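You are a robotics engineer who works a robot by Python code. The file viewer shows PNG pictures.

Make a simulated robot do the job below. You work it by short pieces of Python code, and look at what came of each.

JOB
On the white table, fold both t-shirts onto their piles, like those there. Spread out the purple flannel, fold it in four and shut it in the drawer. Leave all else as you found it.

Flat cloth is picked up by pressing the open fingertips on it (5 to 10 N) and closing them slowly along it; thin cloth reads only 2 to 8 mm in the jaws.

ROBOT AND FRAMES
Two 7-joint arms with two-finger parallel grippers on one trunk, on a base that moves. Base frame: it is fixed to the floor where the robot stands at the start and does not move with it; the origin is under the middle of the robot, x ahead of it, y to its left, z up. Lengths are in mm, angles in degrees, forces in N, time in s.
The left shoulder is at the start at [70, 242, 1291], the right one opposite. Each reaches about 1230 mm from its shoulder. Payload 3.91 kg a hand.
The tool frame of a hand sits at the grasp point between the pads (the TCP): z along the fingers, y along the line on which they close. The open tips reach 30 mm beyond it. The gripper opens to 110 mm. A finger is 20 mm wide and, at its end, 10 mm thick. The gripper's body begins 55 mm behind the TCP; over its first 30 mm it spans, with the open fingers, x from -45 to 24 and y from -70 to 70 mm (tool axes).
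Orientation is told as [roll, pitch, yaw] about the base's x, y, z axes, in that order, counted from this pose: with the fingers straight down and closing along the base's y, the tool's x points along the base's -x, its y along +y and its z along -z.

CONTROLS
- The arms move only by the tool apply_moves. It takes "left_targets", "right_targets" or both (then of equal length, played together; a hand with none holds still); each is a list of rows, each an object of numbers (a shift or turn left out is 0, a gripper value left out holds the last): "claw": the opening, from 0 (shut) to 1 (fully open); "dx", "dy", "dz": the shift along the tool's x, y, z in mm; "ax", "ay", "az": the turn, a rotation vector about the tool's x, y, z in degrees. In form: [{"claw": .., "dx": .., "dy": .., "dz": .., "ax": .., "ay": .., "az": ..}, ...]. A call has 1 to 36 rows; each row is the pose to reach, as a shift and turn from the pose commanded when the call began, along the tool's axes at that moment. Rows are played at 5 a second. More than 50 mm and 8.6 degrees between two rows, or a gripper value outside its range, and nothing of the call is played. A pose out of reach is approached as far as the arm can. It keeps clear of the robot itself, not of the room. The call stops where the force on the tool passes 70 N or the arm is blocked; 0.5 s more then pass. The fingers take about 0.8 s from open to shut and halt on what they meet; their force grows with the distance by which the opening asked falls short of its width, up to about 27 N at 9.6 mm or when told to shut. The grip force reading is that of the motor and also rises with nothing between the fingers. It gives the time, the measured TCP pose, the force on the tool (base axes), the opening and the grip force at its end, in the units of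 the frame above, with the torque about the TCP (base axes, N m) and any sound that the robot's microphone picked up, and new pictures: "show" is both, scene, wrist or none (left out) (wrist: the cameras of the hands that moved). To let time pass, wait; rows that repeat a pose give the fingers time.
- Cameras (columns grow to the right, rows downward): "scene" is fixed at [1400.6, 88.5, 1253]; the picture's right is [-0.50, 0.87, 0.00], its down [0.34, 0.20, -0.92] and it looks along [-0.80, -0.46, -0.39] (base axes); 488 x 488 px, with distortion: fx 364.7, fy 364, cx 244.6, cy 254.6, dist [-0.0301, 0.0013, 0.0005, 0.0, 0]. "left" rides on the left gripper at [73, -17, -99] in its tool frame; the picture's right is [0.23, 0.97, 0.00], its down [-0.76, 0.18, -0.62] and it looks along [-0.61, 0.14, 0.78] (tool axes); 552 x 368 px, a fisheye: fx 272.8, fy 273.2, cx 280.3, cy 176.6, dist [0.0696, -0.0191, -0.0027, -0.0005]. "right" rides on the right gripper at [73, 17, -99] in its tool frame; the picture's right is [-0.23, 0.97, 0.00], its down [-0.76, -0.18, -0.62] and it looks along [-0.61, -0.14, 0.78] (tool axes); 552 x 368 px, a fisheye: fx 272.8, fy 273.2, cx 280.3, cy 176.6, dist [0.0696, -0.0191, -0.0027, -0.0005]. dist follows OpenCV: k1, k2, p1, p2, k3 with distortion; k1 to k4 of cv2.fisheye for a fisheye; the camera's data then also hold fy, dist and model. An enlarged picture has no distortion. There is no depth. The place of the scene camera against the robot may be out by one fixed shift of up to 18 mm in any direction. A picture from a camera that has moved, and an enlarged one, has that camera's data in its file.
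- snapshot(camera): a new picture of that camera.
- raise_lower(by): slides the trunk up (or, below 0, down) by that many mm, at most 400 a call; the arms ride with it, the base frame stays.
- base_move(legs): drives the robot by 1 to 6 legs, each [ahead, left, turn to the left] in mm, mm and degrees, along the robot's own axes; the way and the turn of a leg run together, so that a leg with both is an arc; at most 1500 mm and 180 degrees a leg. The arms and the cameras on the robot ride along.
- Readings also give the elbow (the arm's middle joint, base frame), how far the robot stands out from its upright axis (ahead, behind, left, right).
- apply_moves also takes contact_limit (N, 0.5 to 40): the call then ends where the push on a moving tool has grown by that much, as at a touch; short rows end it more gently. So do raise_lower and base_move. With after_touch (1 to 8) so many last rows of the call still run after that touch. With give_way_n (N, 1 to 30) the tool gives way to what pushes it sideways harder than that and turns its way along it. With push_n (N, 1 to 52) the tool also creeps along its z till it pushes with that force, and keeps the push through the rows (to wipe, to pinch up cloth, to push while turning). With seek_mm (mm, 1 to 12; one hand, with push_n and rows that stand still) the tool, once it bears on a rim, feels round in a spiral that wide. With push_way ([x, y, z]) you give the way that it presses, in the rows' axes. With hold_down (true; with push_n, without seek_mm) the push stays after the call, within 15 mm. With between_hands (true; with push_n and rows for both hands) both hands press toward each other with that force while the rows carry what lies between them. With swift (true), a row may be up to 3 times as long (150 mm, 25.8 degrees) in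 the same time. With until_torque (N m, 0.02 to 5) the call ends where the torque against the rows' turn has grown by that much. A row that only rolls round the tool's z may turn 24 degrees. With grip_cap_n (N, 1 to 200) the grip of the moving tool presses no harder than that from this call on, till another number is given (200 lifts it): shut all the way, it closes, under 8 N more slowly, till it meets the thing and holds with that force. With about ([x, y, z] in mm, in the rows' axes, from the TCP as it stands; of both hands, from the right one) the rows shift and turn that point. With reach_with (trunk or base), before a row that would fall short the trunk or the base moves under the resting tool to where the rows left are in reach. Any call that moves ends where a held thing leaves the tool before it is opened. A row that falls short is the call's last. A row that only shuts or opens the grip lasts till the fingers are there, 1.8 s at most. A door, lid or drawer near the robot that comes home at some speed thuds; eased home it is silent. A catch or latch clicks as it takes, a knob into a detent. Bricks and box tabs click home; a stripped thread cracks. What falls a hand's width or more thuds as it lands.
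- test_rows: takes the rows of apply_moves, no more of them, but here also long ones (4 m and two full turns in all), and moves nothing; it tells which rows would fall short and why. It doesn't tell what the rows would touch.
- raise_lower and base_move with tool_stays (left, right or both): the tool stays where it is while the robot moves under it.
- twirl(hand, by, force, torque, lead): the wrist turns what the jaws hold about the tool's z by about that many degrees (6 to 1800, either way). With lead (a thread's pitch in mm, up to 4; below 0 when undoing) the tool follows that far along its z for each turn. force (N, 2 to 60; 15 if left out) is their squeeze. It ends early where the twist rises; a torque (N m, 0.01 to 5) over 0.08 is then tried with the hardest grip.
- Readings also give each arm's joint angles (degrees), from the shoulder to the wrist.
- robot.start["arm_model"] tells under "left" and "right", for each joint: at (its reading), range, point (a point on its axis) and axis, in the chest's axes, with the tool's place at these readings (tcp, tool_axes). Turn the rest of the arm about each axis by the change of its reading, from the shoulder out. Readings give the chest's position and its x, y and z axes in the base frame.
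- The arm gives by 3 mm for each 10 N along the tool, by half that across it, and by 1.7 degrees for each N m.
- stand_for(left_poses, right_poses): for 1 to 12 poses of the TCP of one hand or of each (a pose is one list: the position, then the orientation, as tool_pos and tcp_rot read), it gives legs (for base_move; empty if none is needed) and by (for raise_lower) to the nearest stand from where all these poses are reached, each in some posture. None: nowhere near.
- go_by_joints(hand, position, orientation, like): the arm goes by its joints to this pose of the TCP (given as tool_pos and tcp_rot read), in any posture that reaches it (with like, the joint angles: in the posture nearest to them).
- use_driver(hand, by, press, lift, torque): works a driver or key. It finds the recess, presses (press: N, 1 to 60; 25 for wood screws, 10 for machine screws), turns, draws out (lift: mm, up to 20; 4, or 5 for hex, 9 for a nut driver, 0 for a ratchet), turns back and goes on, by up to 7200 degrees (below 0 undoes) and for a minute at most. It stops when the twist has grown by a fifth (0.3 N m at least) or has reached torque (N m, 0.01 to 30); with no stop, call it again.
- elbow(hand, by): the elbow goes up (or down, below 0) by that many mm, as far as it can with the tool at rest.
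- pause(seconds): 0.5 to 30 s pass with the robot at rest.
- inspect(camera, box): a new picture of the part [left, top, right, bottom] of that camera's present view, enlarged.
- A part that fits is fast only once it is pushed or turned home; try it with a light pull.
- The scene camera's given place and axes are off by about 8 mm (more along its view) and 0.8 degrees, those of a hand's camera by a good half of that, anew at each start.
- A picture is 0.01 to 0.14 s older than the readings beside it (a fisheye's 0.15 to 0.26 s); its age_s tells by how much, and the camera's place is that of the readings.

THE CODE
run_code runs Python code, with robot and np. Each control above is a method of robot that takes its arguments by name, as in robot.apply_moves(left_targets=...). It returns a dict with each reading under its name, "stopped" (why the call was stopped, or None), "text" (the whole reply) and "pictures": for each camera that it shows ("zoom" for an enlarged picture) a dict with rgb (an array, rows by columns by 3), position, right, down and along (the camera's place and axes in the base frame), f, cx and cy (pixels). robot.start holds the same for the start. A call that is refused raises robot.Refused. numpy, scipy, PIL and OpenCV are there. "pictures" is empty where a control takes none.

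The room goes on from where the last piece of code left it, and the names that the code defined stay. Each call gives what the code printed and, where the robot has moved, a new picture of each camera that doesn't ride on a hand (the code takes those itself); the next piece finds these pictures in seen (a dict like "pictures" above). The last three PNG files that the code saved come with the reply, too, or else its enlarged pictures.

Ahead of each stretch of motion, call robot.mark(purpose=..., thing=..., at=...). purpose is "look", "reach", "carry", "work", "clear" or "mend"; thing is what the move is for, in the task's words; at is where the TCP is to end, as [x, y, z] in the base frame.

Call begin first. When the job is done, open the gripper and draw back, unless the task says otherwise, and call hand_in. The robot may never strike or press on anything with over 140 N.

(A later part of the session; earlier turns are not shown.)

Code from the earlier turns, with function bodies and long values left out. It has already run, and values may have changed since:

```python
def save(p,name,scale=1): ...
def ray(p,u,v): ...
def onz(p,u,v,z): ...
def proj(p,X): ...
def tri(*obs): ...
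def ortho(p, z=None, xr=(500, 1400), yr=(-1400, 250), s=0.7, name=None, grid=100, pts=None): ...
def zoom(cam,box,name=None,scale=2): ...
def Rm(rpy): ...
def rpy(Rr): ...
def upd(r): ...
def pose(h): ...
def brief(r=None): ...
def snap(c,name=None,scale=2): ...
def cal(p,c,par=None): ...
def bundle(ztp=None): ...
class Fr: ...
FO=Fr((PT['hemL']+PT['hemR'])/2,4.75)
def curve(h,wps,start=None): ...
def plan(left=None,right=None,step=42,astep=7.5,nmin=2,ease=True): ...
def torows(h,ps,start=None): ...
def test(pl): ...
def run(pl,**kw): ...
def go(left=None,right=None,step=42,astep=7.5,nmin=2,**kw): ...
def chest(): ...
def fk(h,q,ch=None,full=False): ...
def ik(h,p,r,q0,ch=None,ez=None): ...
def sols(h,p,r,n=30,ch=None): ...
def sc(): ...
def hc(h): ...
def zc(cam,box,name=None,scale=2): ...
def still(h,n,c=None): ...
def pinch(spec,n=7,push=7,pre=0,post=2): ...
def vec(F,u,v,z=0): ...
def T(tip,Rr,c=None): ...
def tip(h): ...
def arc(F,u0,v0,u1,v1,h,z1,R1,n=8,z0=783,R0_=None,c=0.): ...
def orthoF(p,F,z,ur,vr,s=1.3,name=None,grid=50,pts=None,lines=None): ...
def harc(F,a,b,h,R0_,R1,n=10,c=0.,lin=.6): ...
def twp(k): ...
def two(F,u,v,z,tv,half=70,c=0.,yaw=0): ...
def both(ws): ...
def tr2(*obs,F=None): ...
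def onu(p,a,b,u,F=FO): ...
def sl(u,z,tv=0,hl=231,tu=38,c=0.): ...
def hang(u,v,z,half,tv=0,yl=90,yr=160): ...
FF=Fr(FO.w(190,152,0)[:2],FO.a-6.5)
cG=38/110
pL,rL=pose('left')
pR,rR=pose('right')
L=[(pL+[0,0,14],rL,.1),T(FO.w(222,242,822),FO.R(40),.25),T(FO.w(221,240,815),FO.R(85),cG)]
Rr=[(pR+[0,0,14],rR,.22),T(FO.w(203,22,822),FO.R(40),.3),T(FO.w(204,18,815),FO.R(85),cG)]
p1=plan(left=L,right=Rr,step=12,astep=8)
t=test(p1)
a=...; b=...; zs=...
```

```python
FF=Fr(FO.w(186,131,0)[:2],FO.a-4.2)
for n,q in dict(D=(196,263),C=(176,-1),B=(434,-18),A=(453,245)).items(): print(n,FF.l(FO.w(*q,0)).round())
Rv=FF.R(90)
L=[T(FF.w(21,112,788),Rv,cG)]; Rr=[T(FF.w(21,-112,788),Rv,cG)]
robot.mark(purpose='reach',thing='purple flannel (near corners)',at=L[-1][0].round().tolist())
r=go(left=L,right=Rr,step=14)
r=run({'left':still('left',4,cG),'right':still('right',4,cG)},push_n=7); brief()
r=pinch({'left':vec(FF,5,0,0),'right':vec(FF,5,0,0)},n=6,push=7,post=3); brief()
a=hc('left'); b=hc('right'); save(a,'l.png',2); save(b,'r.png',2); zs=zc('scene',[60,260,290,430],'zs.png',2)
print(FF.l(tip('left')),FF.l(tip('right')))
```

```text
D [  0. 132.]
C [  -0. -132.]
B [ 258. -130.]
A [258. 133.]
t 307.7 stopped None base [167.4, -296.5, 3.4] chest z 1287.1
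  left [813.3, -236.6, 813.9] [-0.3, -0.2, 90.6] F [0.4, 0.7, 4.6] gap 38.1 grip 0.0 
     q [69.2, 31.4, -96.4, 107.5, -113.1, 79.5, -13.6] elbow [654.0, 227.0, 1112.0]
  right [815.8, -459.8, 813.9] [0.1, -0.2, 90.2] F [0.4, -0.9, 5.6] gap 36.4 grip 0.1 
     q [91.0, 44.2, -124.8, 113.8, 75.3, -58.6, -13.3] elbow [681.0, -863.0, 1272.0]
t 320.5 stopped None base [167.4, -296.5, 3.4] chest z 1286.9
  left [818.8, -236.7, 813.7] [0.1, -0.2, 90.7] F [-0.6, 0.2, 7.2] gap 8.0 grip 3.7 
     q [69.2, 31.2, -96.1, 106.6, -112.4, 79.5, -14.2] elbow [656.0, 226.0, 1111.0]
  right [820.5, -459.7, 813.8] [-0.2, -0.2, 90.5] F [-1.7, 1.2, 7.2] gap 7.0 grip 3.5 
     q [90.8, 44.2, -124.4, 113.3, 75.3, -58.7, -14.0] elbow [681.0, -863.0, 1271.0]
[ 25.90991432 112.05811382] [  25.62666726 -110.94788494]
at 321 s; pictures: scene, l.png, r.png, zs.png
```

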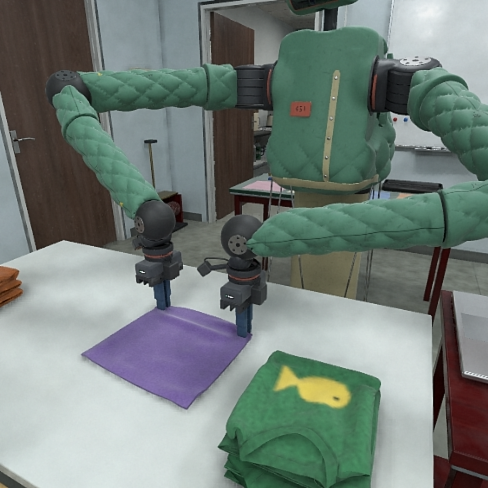

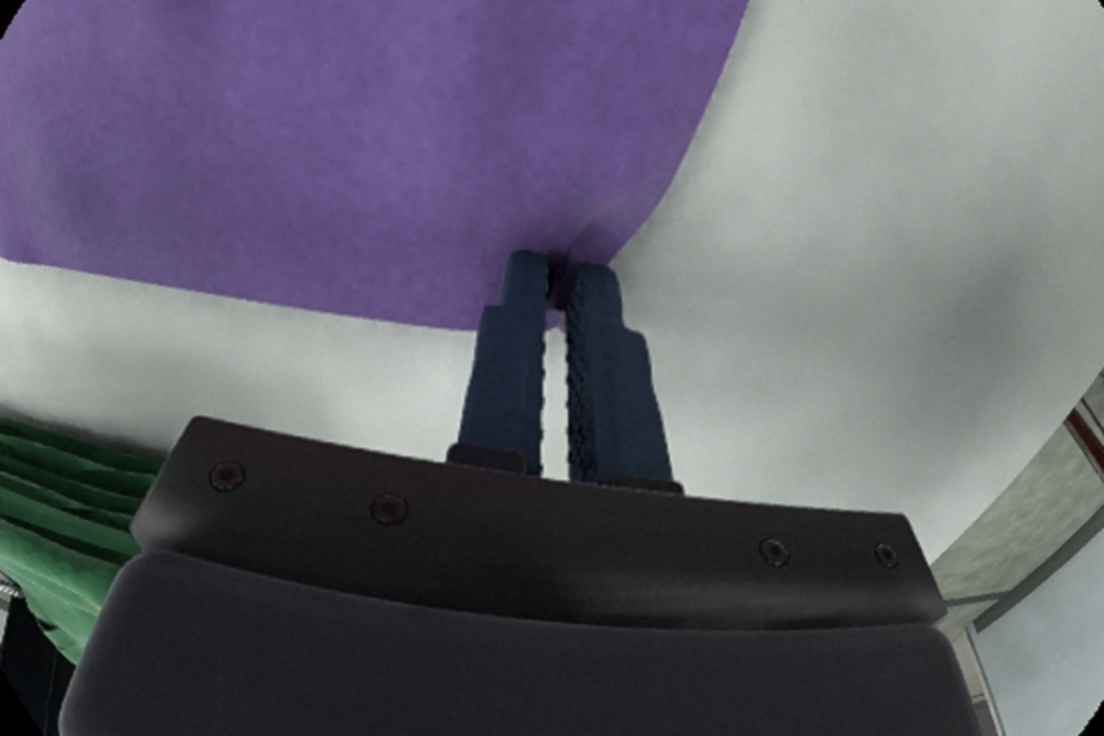

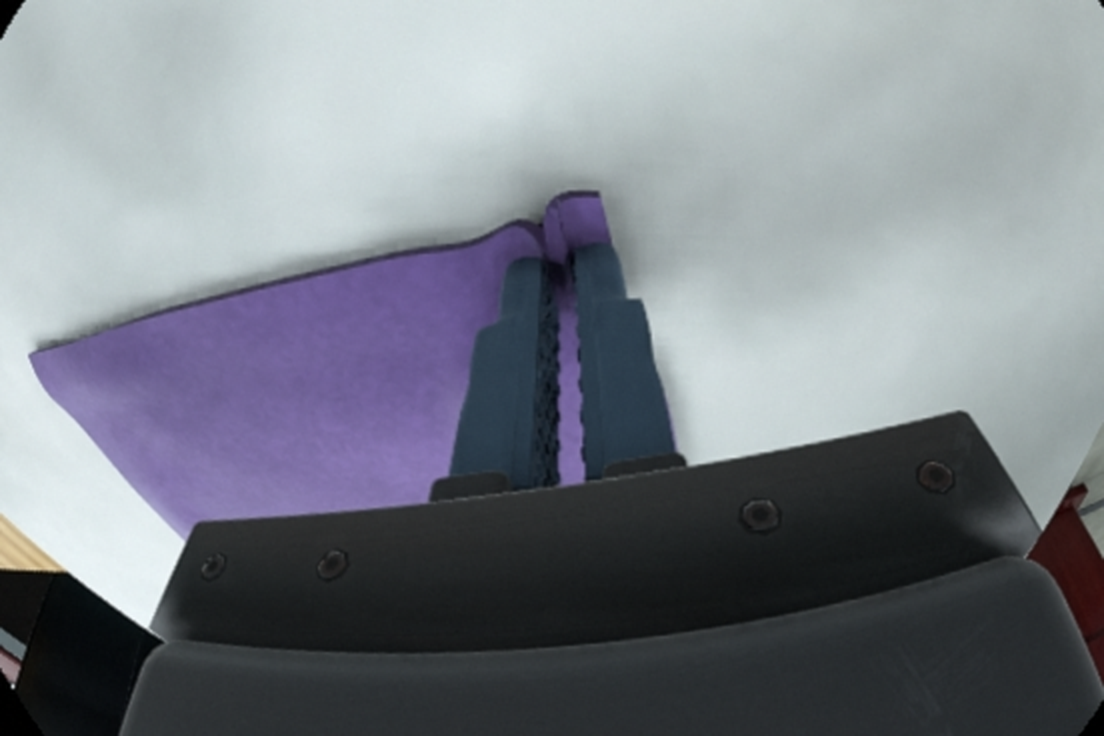

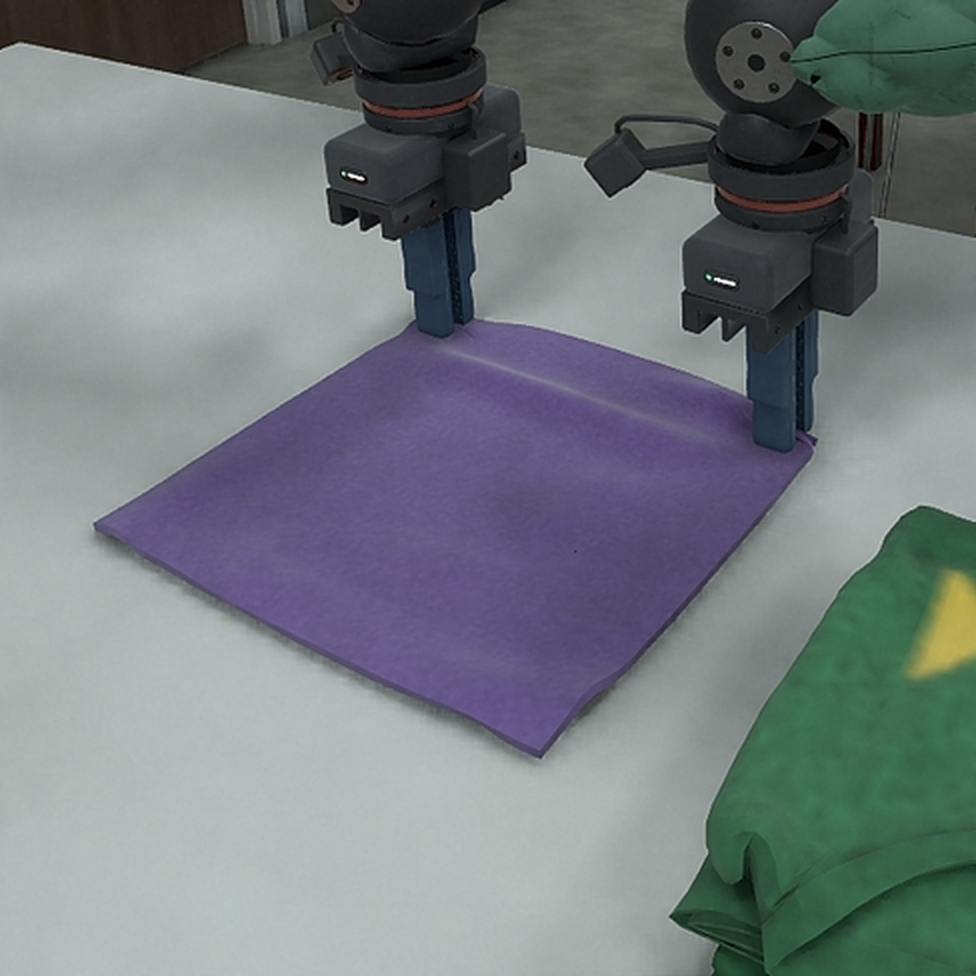

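```python
for n,q in dict(A=(541,752),B=(95,524)).items(): print(n,FF.l(onz(zs,q[0]/2-.25,q[1]/2-.25,784)))
robot.mark(purpose='work',thing='purple flannel (first fold)',at=T(FF.w(222,112,800),FF.R(90,tv=40))[0].round().tolist())
r=go(left=[T(FF.w(33,112,812),FF.R(90,tv=2),0.)],right=[T(FF.w(33,-111,812),FF.R(90,tv=2),0.)],step=9); brief()
a=hc('left'); b=hc('right'); save(a,'l.png',2); save(b,'r.png',2); zs=zc('scene',[60,260,290,430],'zs.png',2)
```

```text
A [255.669665  131.2474359]
B [ 246.07105389 -136.45588645]
t 321.8 stopped None base [167.4, -296.5, 3.4] chest z 1286.9
  left [826.4, -236.9, 840.3] [1.8, 0.1, 90.2] F [-0.2, 0.3, 0.4] gap 3.5 grip 21.6 
     q [70.7, 31.3, -94.7, 106.5, -108.8, 81.3, -15.9] elbow [660.0, 226.0, 1124.0]
  right [829.6, -459.9, 839.5] [2.3, 0.2, 90.5] F [-0.4, 0.2, 0.4] gap 3.1 grip 26.2 
     q [92.4, 44.4, -123.0, 112.8, 80.7, -61.5, -17.2] elbow [680.0, -864.0, 1283.0]
at 322 s; pictures: scene, l.png, r.png, zs.png
```

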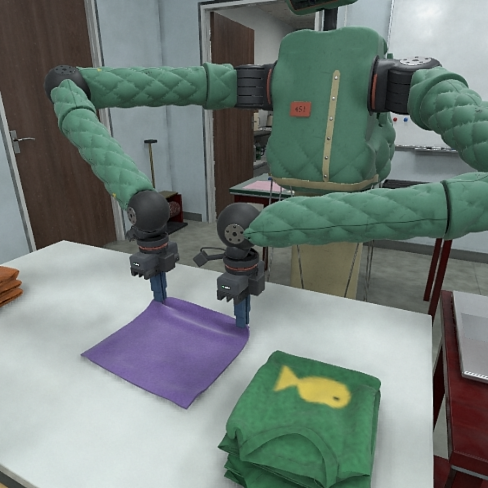

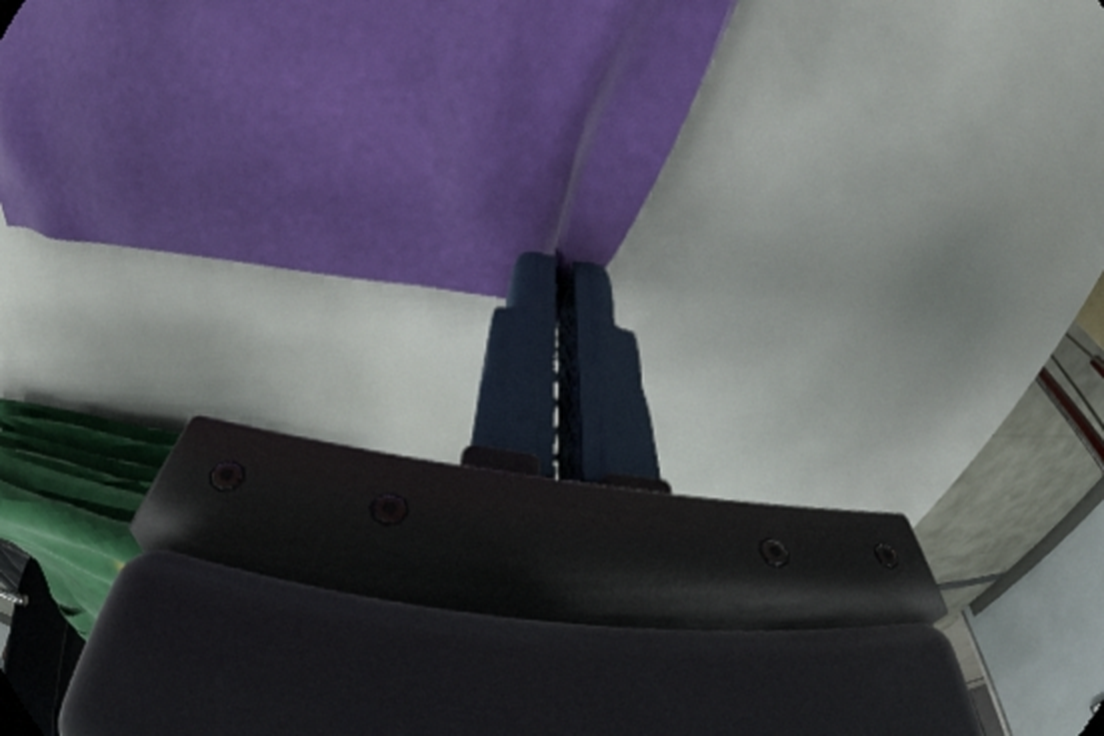

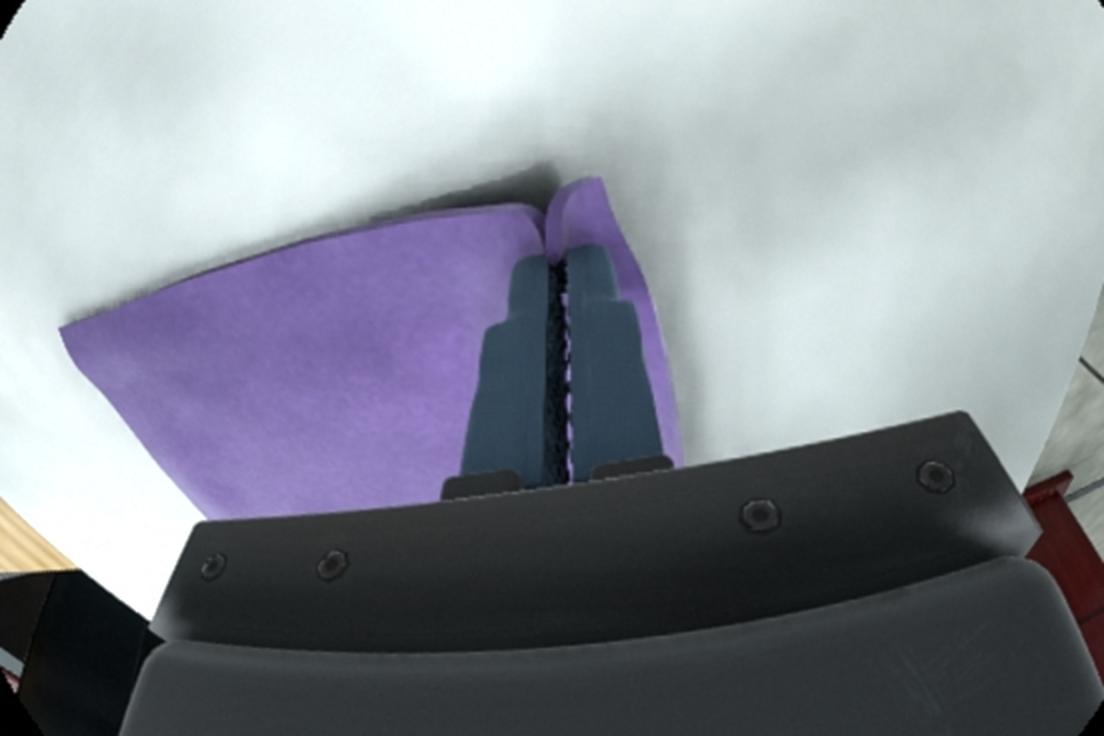

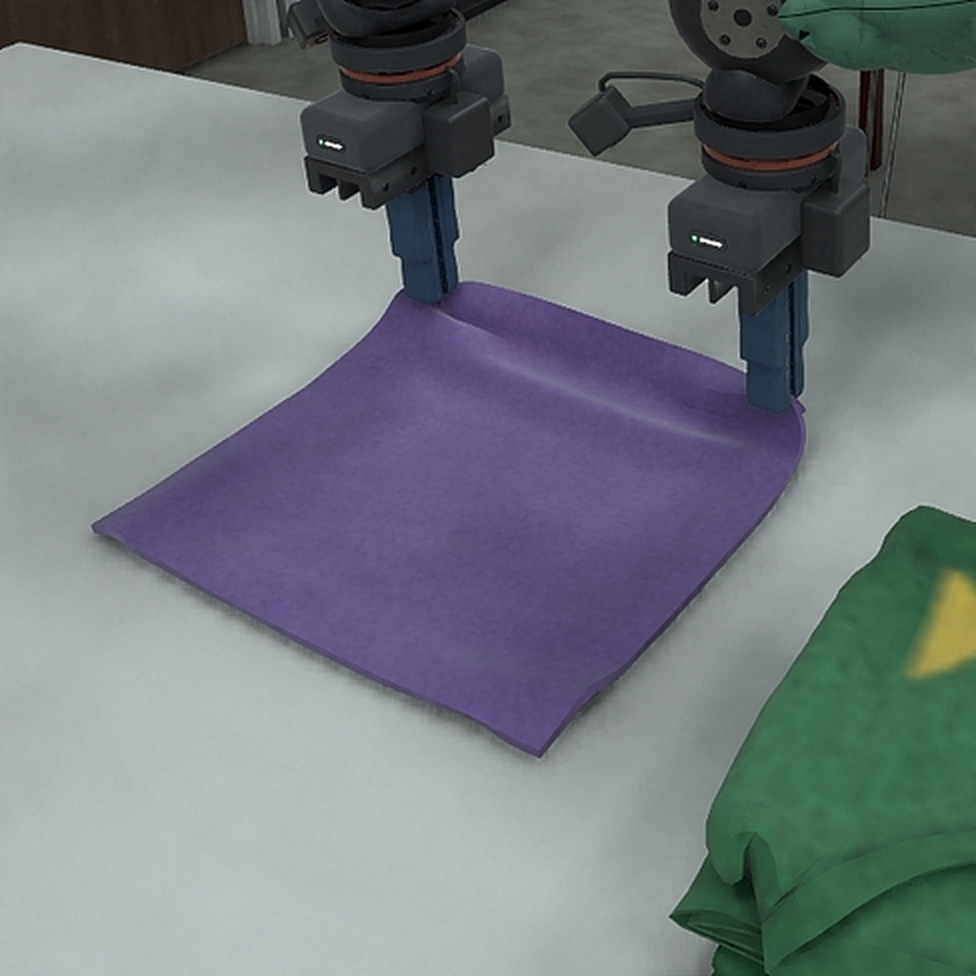

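```python
def foldpath(v0,v1,u1):
    pts=[(48,840,7),(80,862,15),(122,870,24),(165,858,32),(u1-22,830,39),(u1,803,42)]
    return [T(FF.w(u,v0+(v1-v0)*(i+1)/6,z),FF.R(90,tv=tv),0.) for i,(u,z,tv) in enumerate(pts)]
L=foldpath(112,110,222); Rr=foldpath(-111,-113,214)
p1=plan(left=L,right=Rr,step=26); t=test(p1)
if 'every row' in t['text']:
    r=run(p1); brief()
    a=hc('left'); b=hc('right'); save(a,'l.png',2); save(b,'r.png',2); zs=zc('scene',[60,260,290,430],'zs.png',2)
```

```text
10 rows: every row is in reach
t 324.3 stopped None base [167.4, -296.5, 3.4] chest z 1284.9
  left [1035.3, -235.8, 824.8] [42.0, -0.1, 90.6] F [-0.2, 0.0, 0.7] gap 3.1 grip 21.1 
     q [71.5, 5.3, -90.7, 40.1, -77.4, 109.6, -55.7] elbow [734.0, -5.0, 1112.0]
  right [1028.6, -459.0, 826.1] [41.9, -0.2, 90.5] F [-1.0, 0.2, 1.0] gap 3.1 grip 25.3 
     q [82.2, 23.2, -115.6, 55.9, 123.1, -97.7, -59.6] elbow [765.0, -685.0, 1199.0]
at 324 s; pictures: scene, l.png, r.png, zs.png
```

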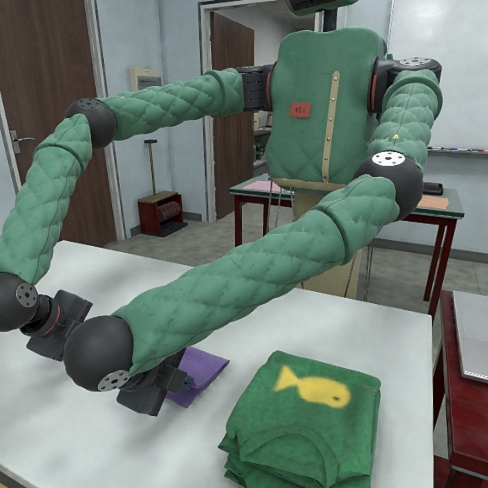

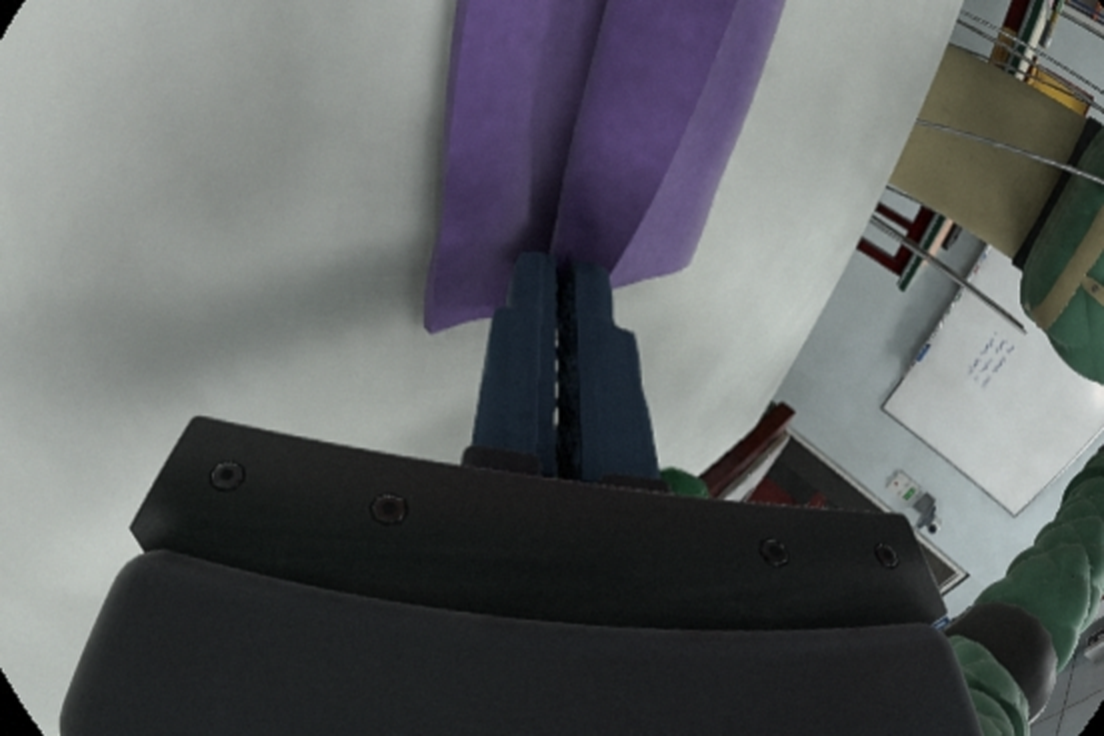

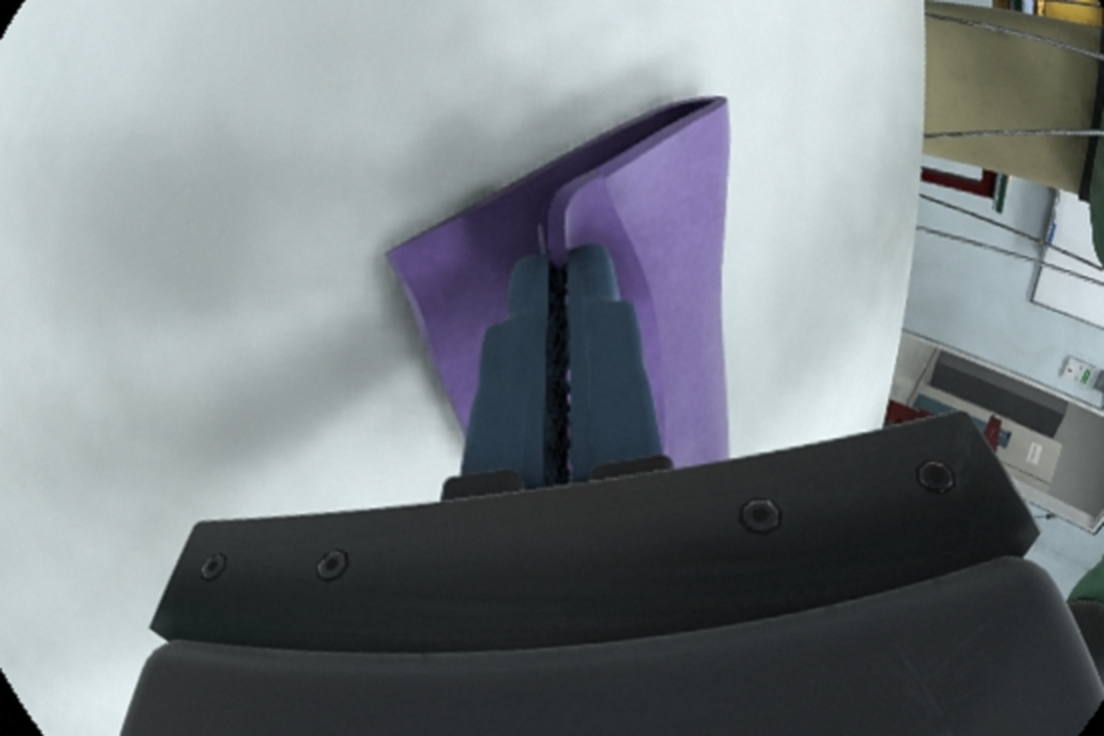

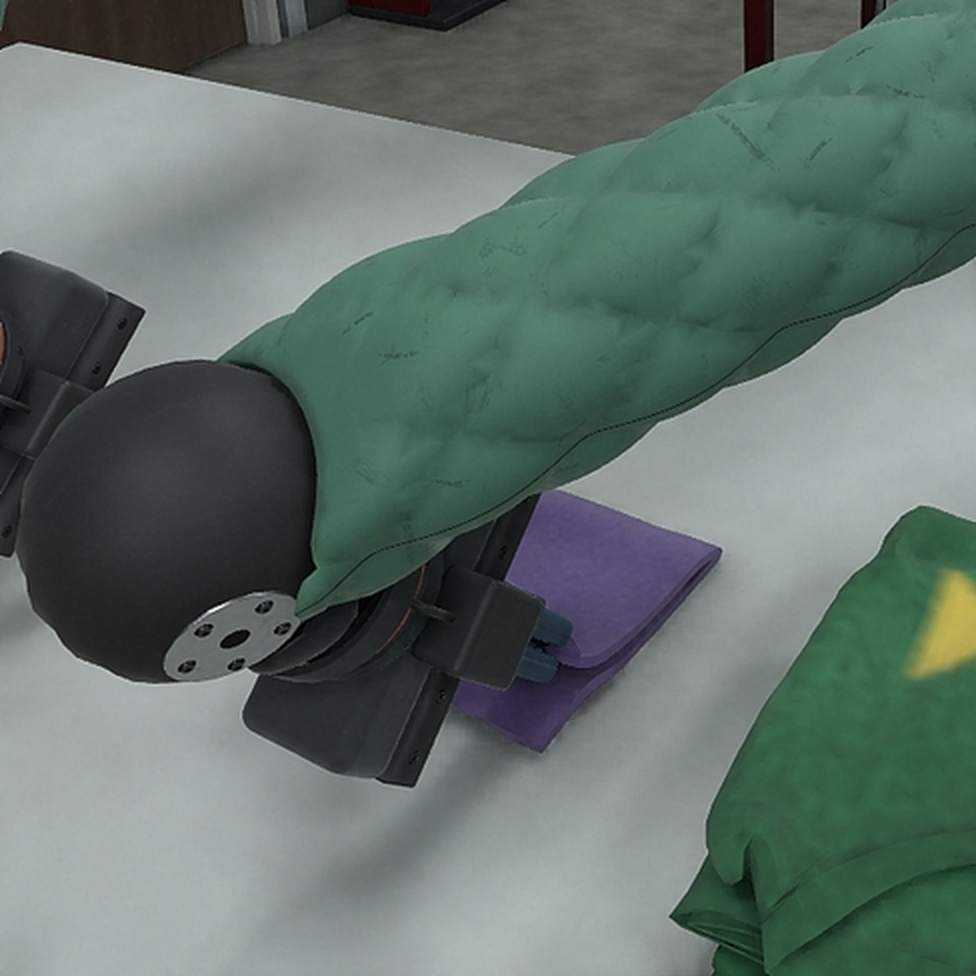

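```python
print('fold R',FF.l(onz(b,725/2,98/2,790)),'B',FF.l(onz(b,387/2,255/2,784)),'fold L',FF.l(onz(a,690/2,265/2,790)),'A',FF.l(onz(a,425/2,328/2,784)))
Rt=FF.R(90,tv=42)
L1=[T(FF.w(226,110,804),Rt,.2),T(FF.w(255,110,812),FF.R(90,tv=40),.22)]
R1=[T(FF.w(218,-113,804),Rt,.2),T(FF.w(247,-113,812),FF.R(90,tv=40),.22)]
p1=plan(left=L1,right=R1,step=9); t1=test(p1)
if 'every row' in t1['text']:
    robot.mark(purpose='clear',thing='purple flannel',at=L1[-1][0].round().tolist())
    r=run(p1); brief()
    a=hc('left'); b=hc('right'); save(a,'l.png',2); save(b,'r.png',2)
```

```text
fold R [ 113.21020354 -129.5506477 ] B [ 250.38583052 -132.75375918] fold L [123.33621278 136.63657238] A [251.14311874 133.89622347]
4 rows: every row is in reach
t 326.4 stopped None base [167.4, -296.5, 3.4] chest z 1284.8
  left [1066.8, -236.9, 834.9] [40.4, 0.0, 90.6] F [-0.2, 0.2, 0.5] gap 23.1 grip 0.0 
     q [72.9, 0.6, -91.4, 30.0, -78.9, 110.0, -61.6] elbow [740.0, -49.0, 1124.0]
  right [1061.5, -459.6, 834.3] [40.3, 0.1, 90.5] F [-1.0, 0.1, 0.6] gap 23.1 grip 0.0 
     q [81.7, 20.5, -114.5, 49.1, 121.7, -99.6, -62.4] elbow [770.0, -660.0, 1194.0]
at 326 s; pictures: scene, l.png, r.png
```

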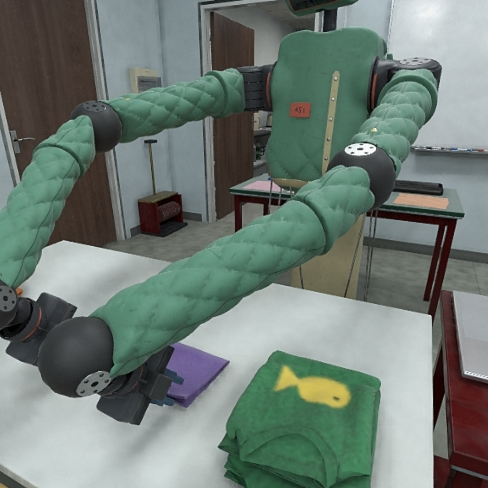

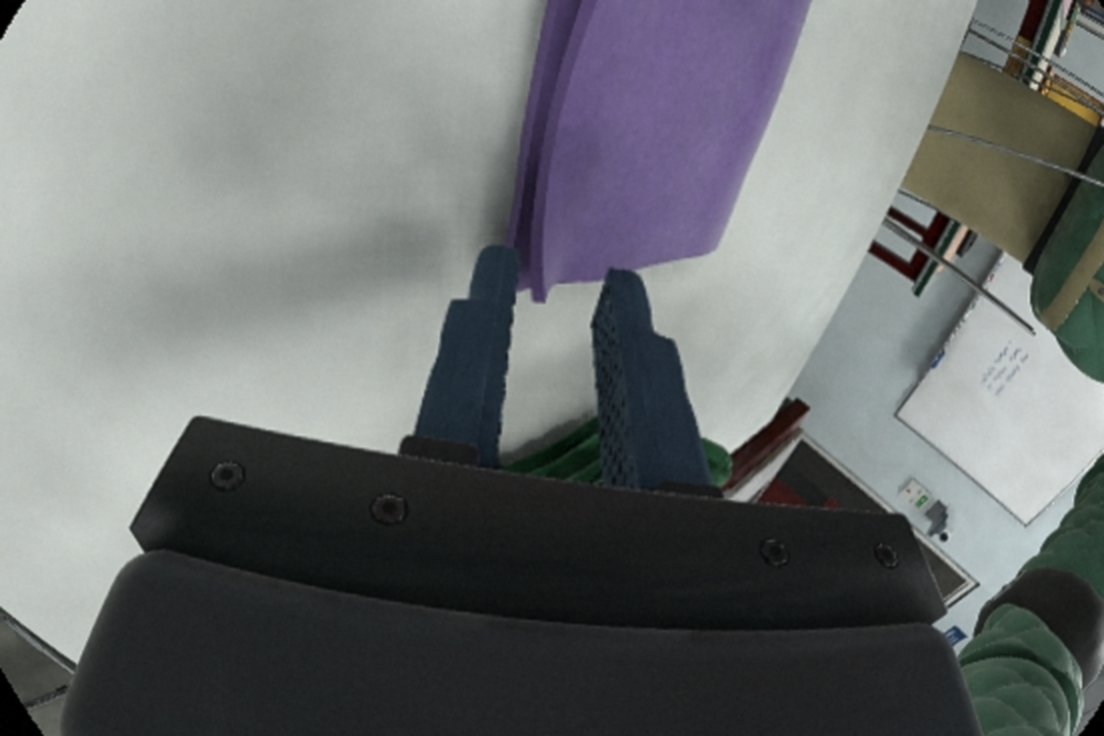

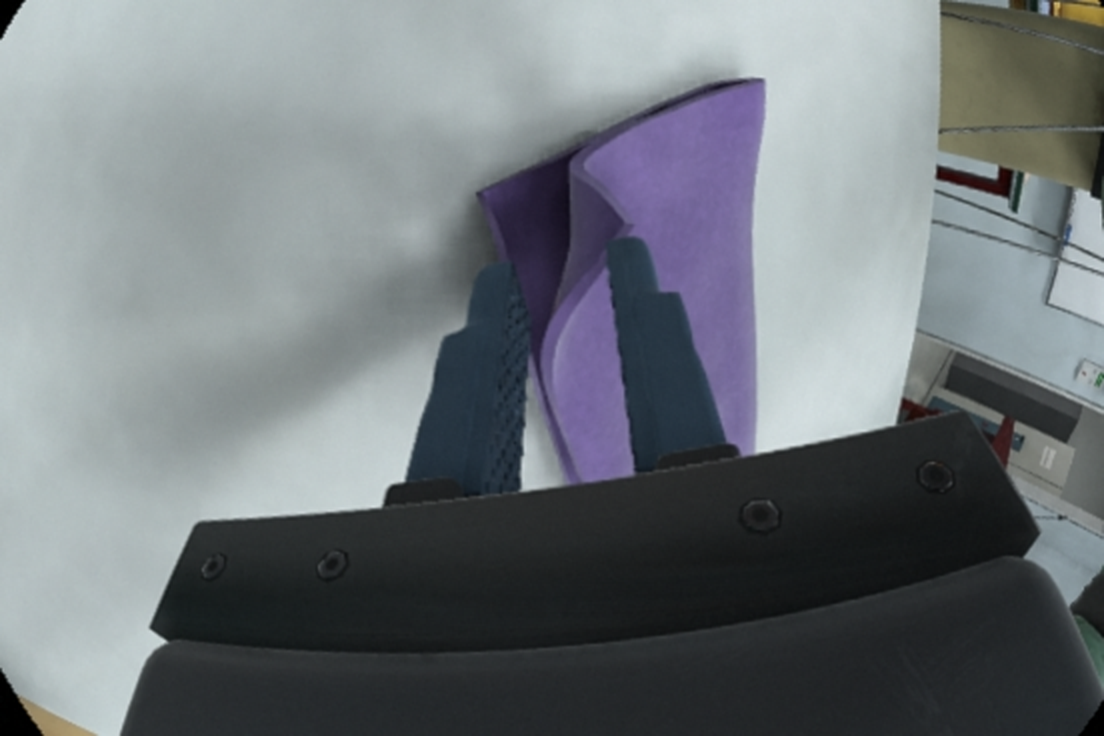

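```python
zb=zc('right',[220,40,380,200],'zb.png',2)
zs=zc('scene',[60,300,240,430],'zs.png',2)
for n,q in dict(base=(575,165),tip=(628,225)).items():
    for z in (790,800,810,820): print(n,z,FF.l(onz(b,q[0]/2,q[1]/2,z)).round())
```

```text
base 790 [ 220. -130.]
base 800 [ 227. -134.]
base 810 [ 235. -138.]
base 820 [ 243. -143.]
tip 790 [ 203. -101.]
tip 800 [ 212. -108.]
tip 810 [ 221. -114.]
tip 820 [ 230. -121.]
at 326 s; pictures: zb.png, zs.png
```

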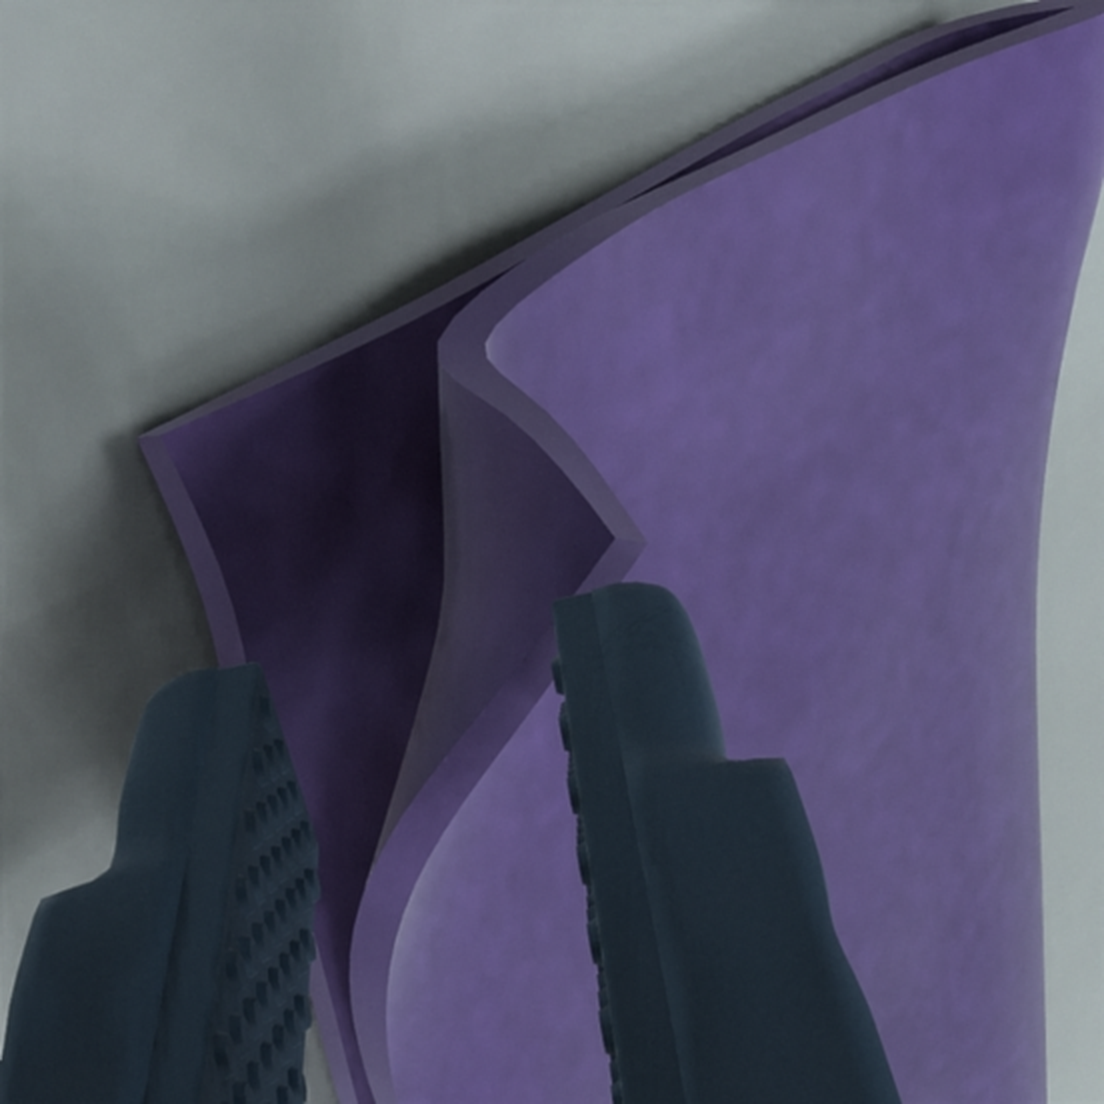

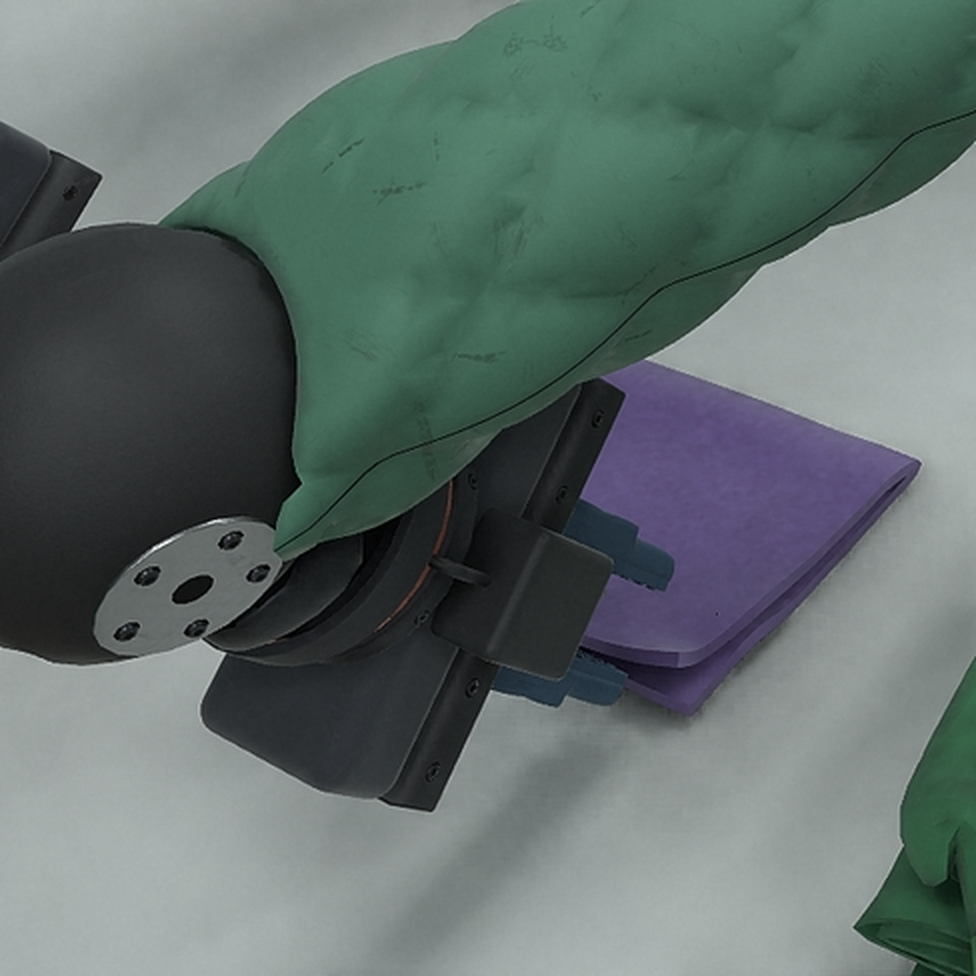

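```python
cP=44/110
L=[T(FF.w(250,113,845),FF.R(75,tv=30),.3),T(FF.w(215,120,872),FF.R(40,tv=14),cP),T(FF.w(186,122,868),FF.R(0),cP)]
Rr=[T(FF.w(243,-115,845),FF.R(90,tv=30),.15),T(FF.w(215,-117,858),FF.R(90,tv=14),0.),T(FF.w(186,-116,838),FF.R(90),0.)]
p1=plan(left=L,right=Rr,step=30,astep=8); t1=test(p1)
if 'every row' in t1['text']:
    robot.mark(purpose='reach',thing='purple flannel (curled corner and left end)',at=Rr[-1][0].round().tolist())
    r=run(p1); brief()
    a=hc('left'); b=hc('right'); save(a,'l.png',2); save(b,'r.png',2); zs=zc('scene',[60,280,250,430],'zs.png',2)
```

```text
13 rows: every row is in reach
t 330.2 stopped None base [167.4, -296.5, 3.4] chest z 1287.0
  left [978.6, -223.5, 896.7] [0.1, -0.2, 0.7] F [-0.1, 0.4, 0.6] gap 44.1 grip 0.0 
     q [77.3, 26.3, -93.0, 89.0, -101.9, 81.1, -118.8] elbow [697.0, 186.0, 1174.0]
  right [980.6, -462.9, 867.7] [-0.2, -0.1, 90.7] F [-0.4, 0.4, 0.7] gap 0.0 grip 19.8 
     q [94.3, 38.4, -121.3, 94.6, 90.9, -60.9, -32.1] elbow [713.0, -817.0, 1301.0]
at 330 s; pictures: scene, l.png, r.png, zs.png
```

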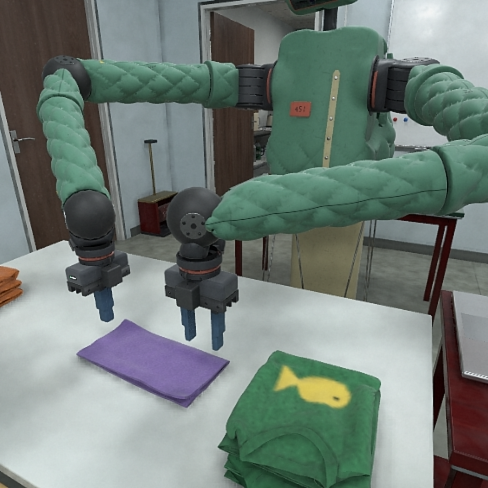

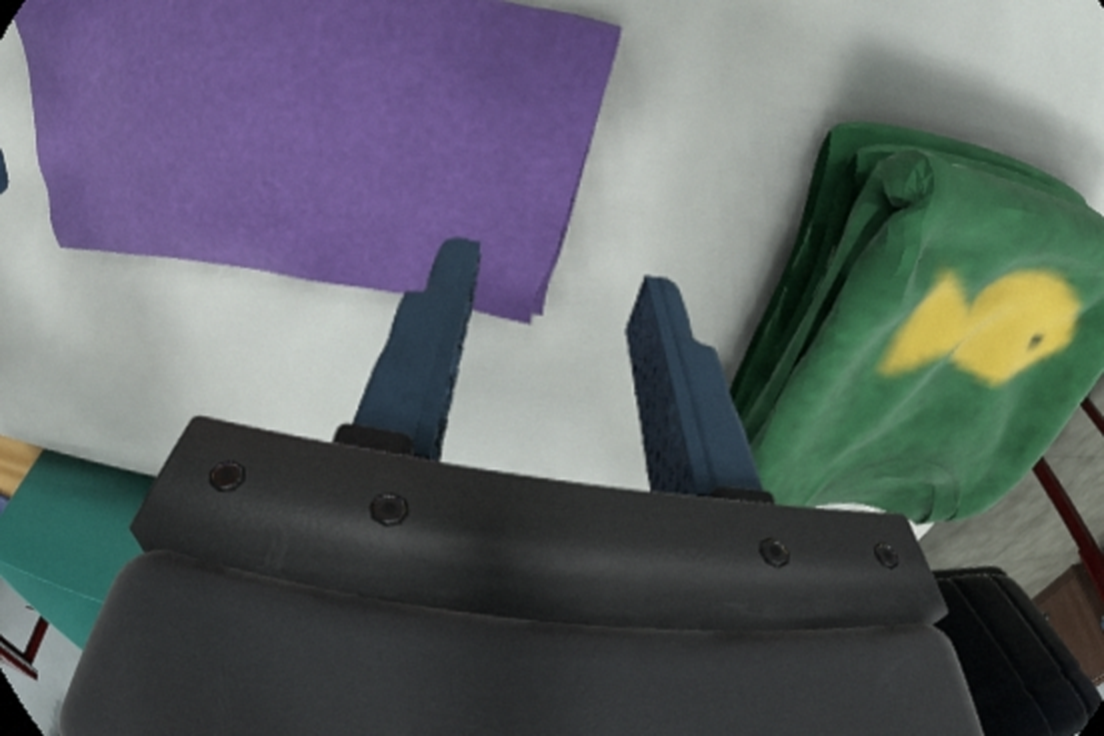

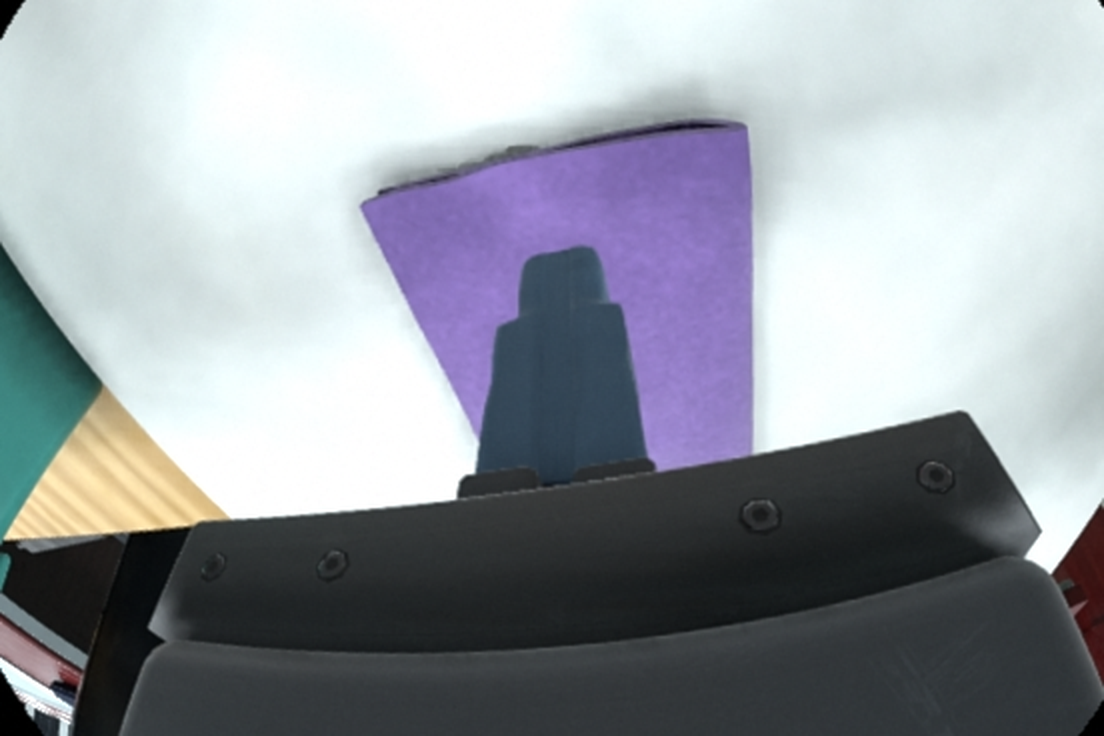

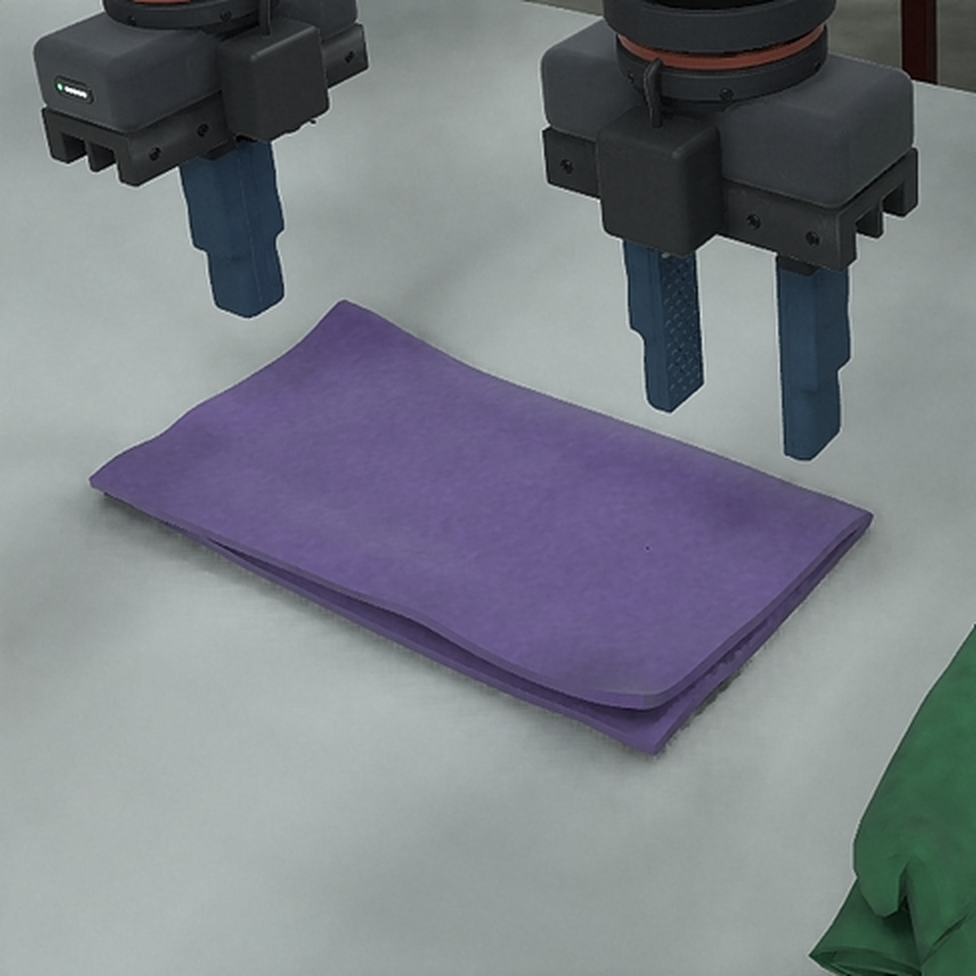

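```python
o1=orthoF(a,FF,789,(80,290),(-170,180),s=2.8,name='o1.png',grid=20)
o2=orthoF(b,FF,789,(80,290),(-170,180),s=2.8,name='o2.png',grid=20)
print('near-left');tr2((a,620,29),(zs,872,515),F=FF)
print('far-left top');tr2((a,531,322),(zs,655,697),F=FF)
print('far-left bottom');tr2((a,543,313),(zs,656,747),F=FF)
print('far-right');tr2((a,60,246),(zs,91,480),(b,361,206),F=FF)
print('near-right');tr2((b,746,126),(zs,345,301),F=FF)
zs2=zc('scene',[160,340,240,420],'zs2.png',2)
```

```text
near-left
world [ 917.9 -214.7  786.5] frame [125. 133.] z 786.5 err [0.9, 0.9]
far-left top
world [1042.2 -220.   801.6] frame [250. 127.] z 801.6 err [1.5, 1.5]
far-left bottom
world [1047.1 -215.3  786.9] frame [254. 131.] z 786.9 err [0.1, 0.1]
far-right
world [1052.2 -479.   793.1] frame [ 257. -133.] z 793.1 err [1.8, 0.8, 2.3]
near-right
world [ 920.4 -481.5  798.5] frame [ 125. -134.] z 798.5 err [1.0, 1.0]
at 330 s; pictures: o1.png, o2.png, zs2.png
```

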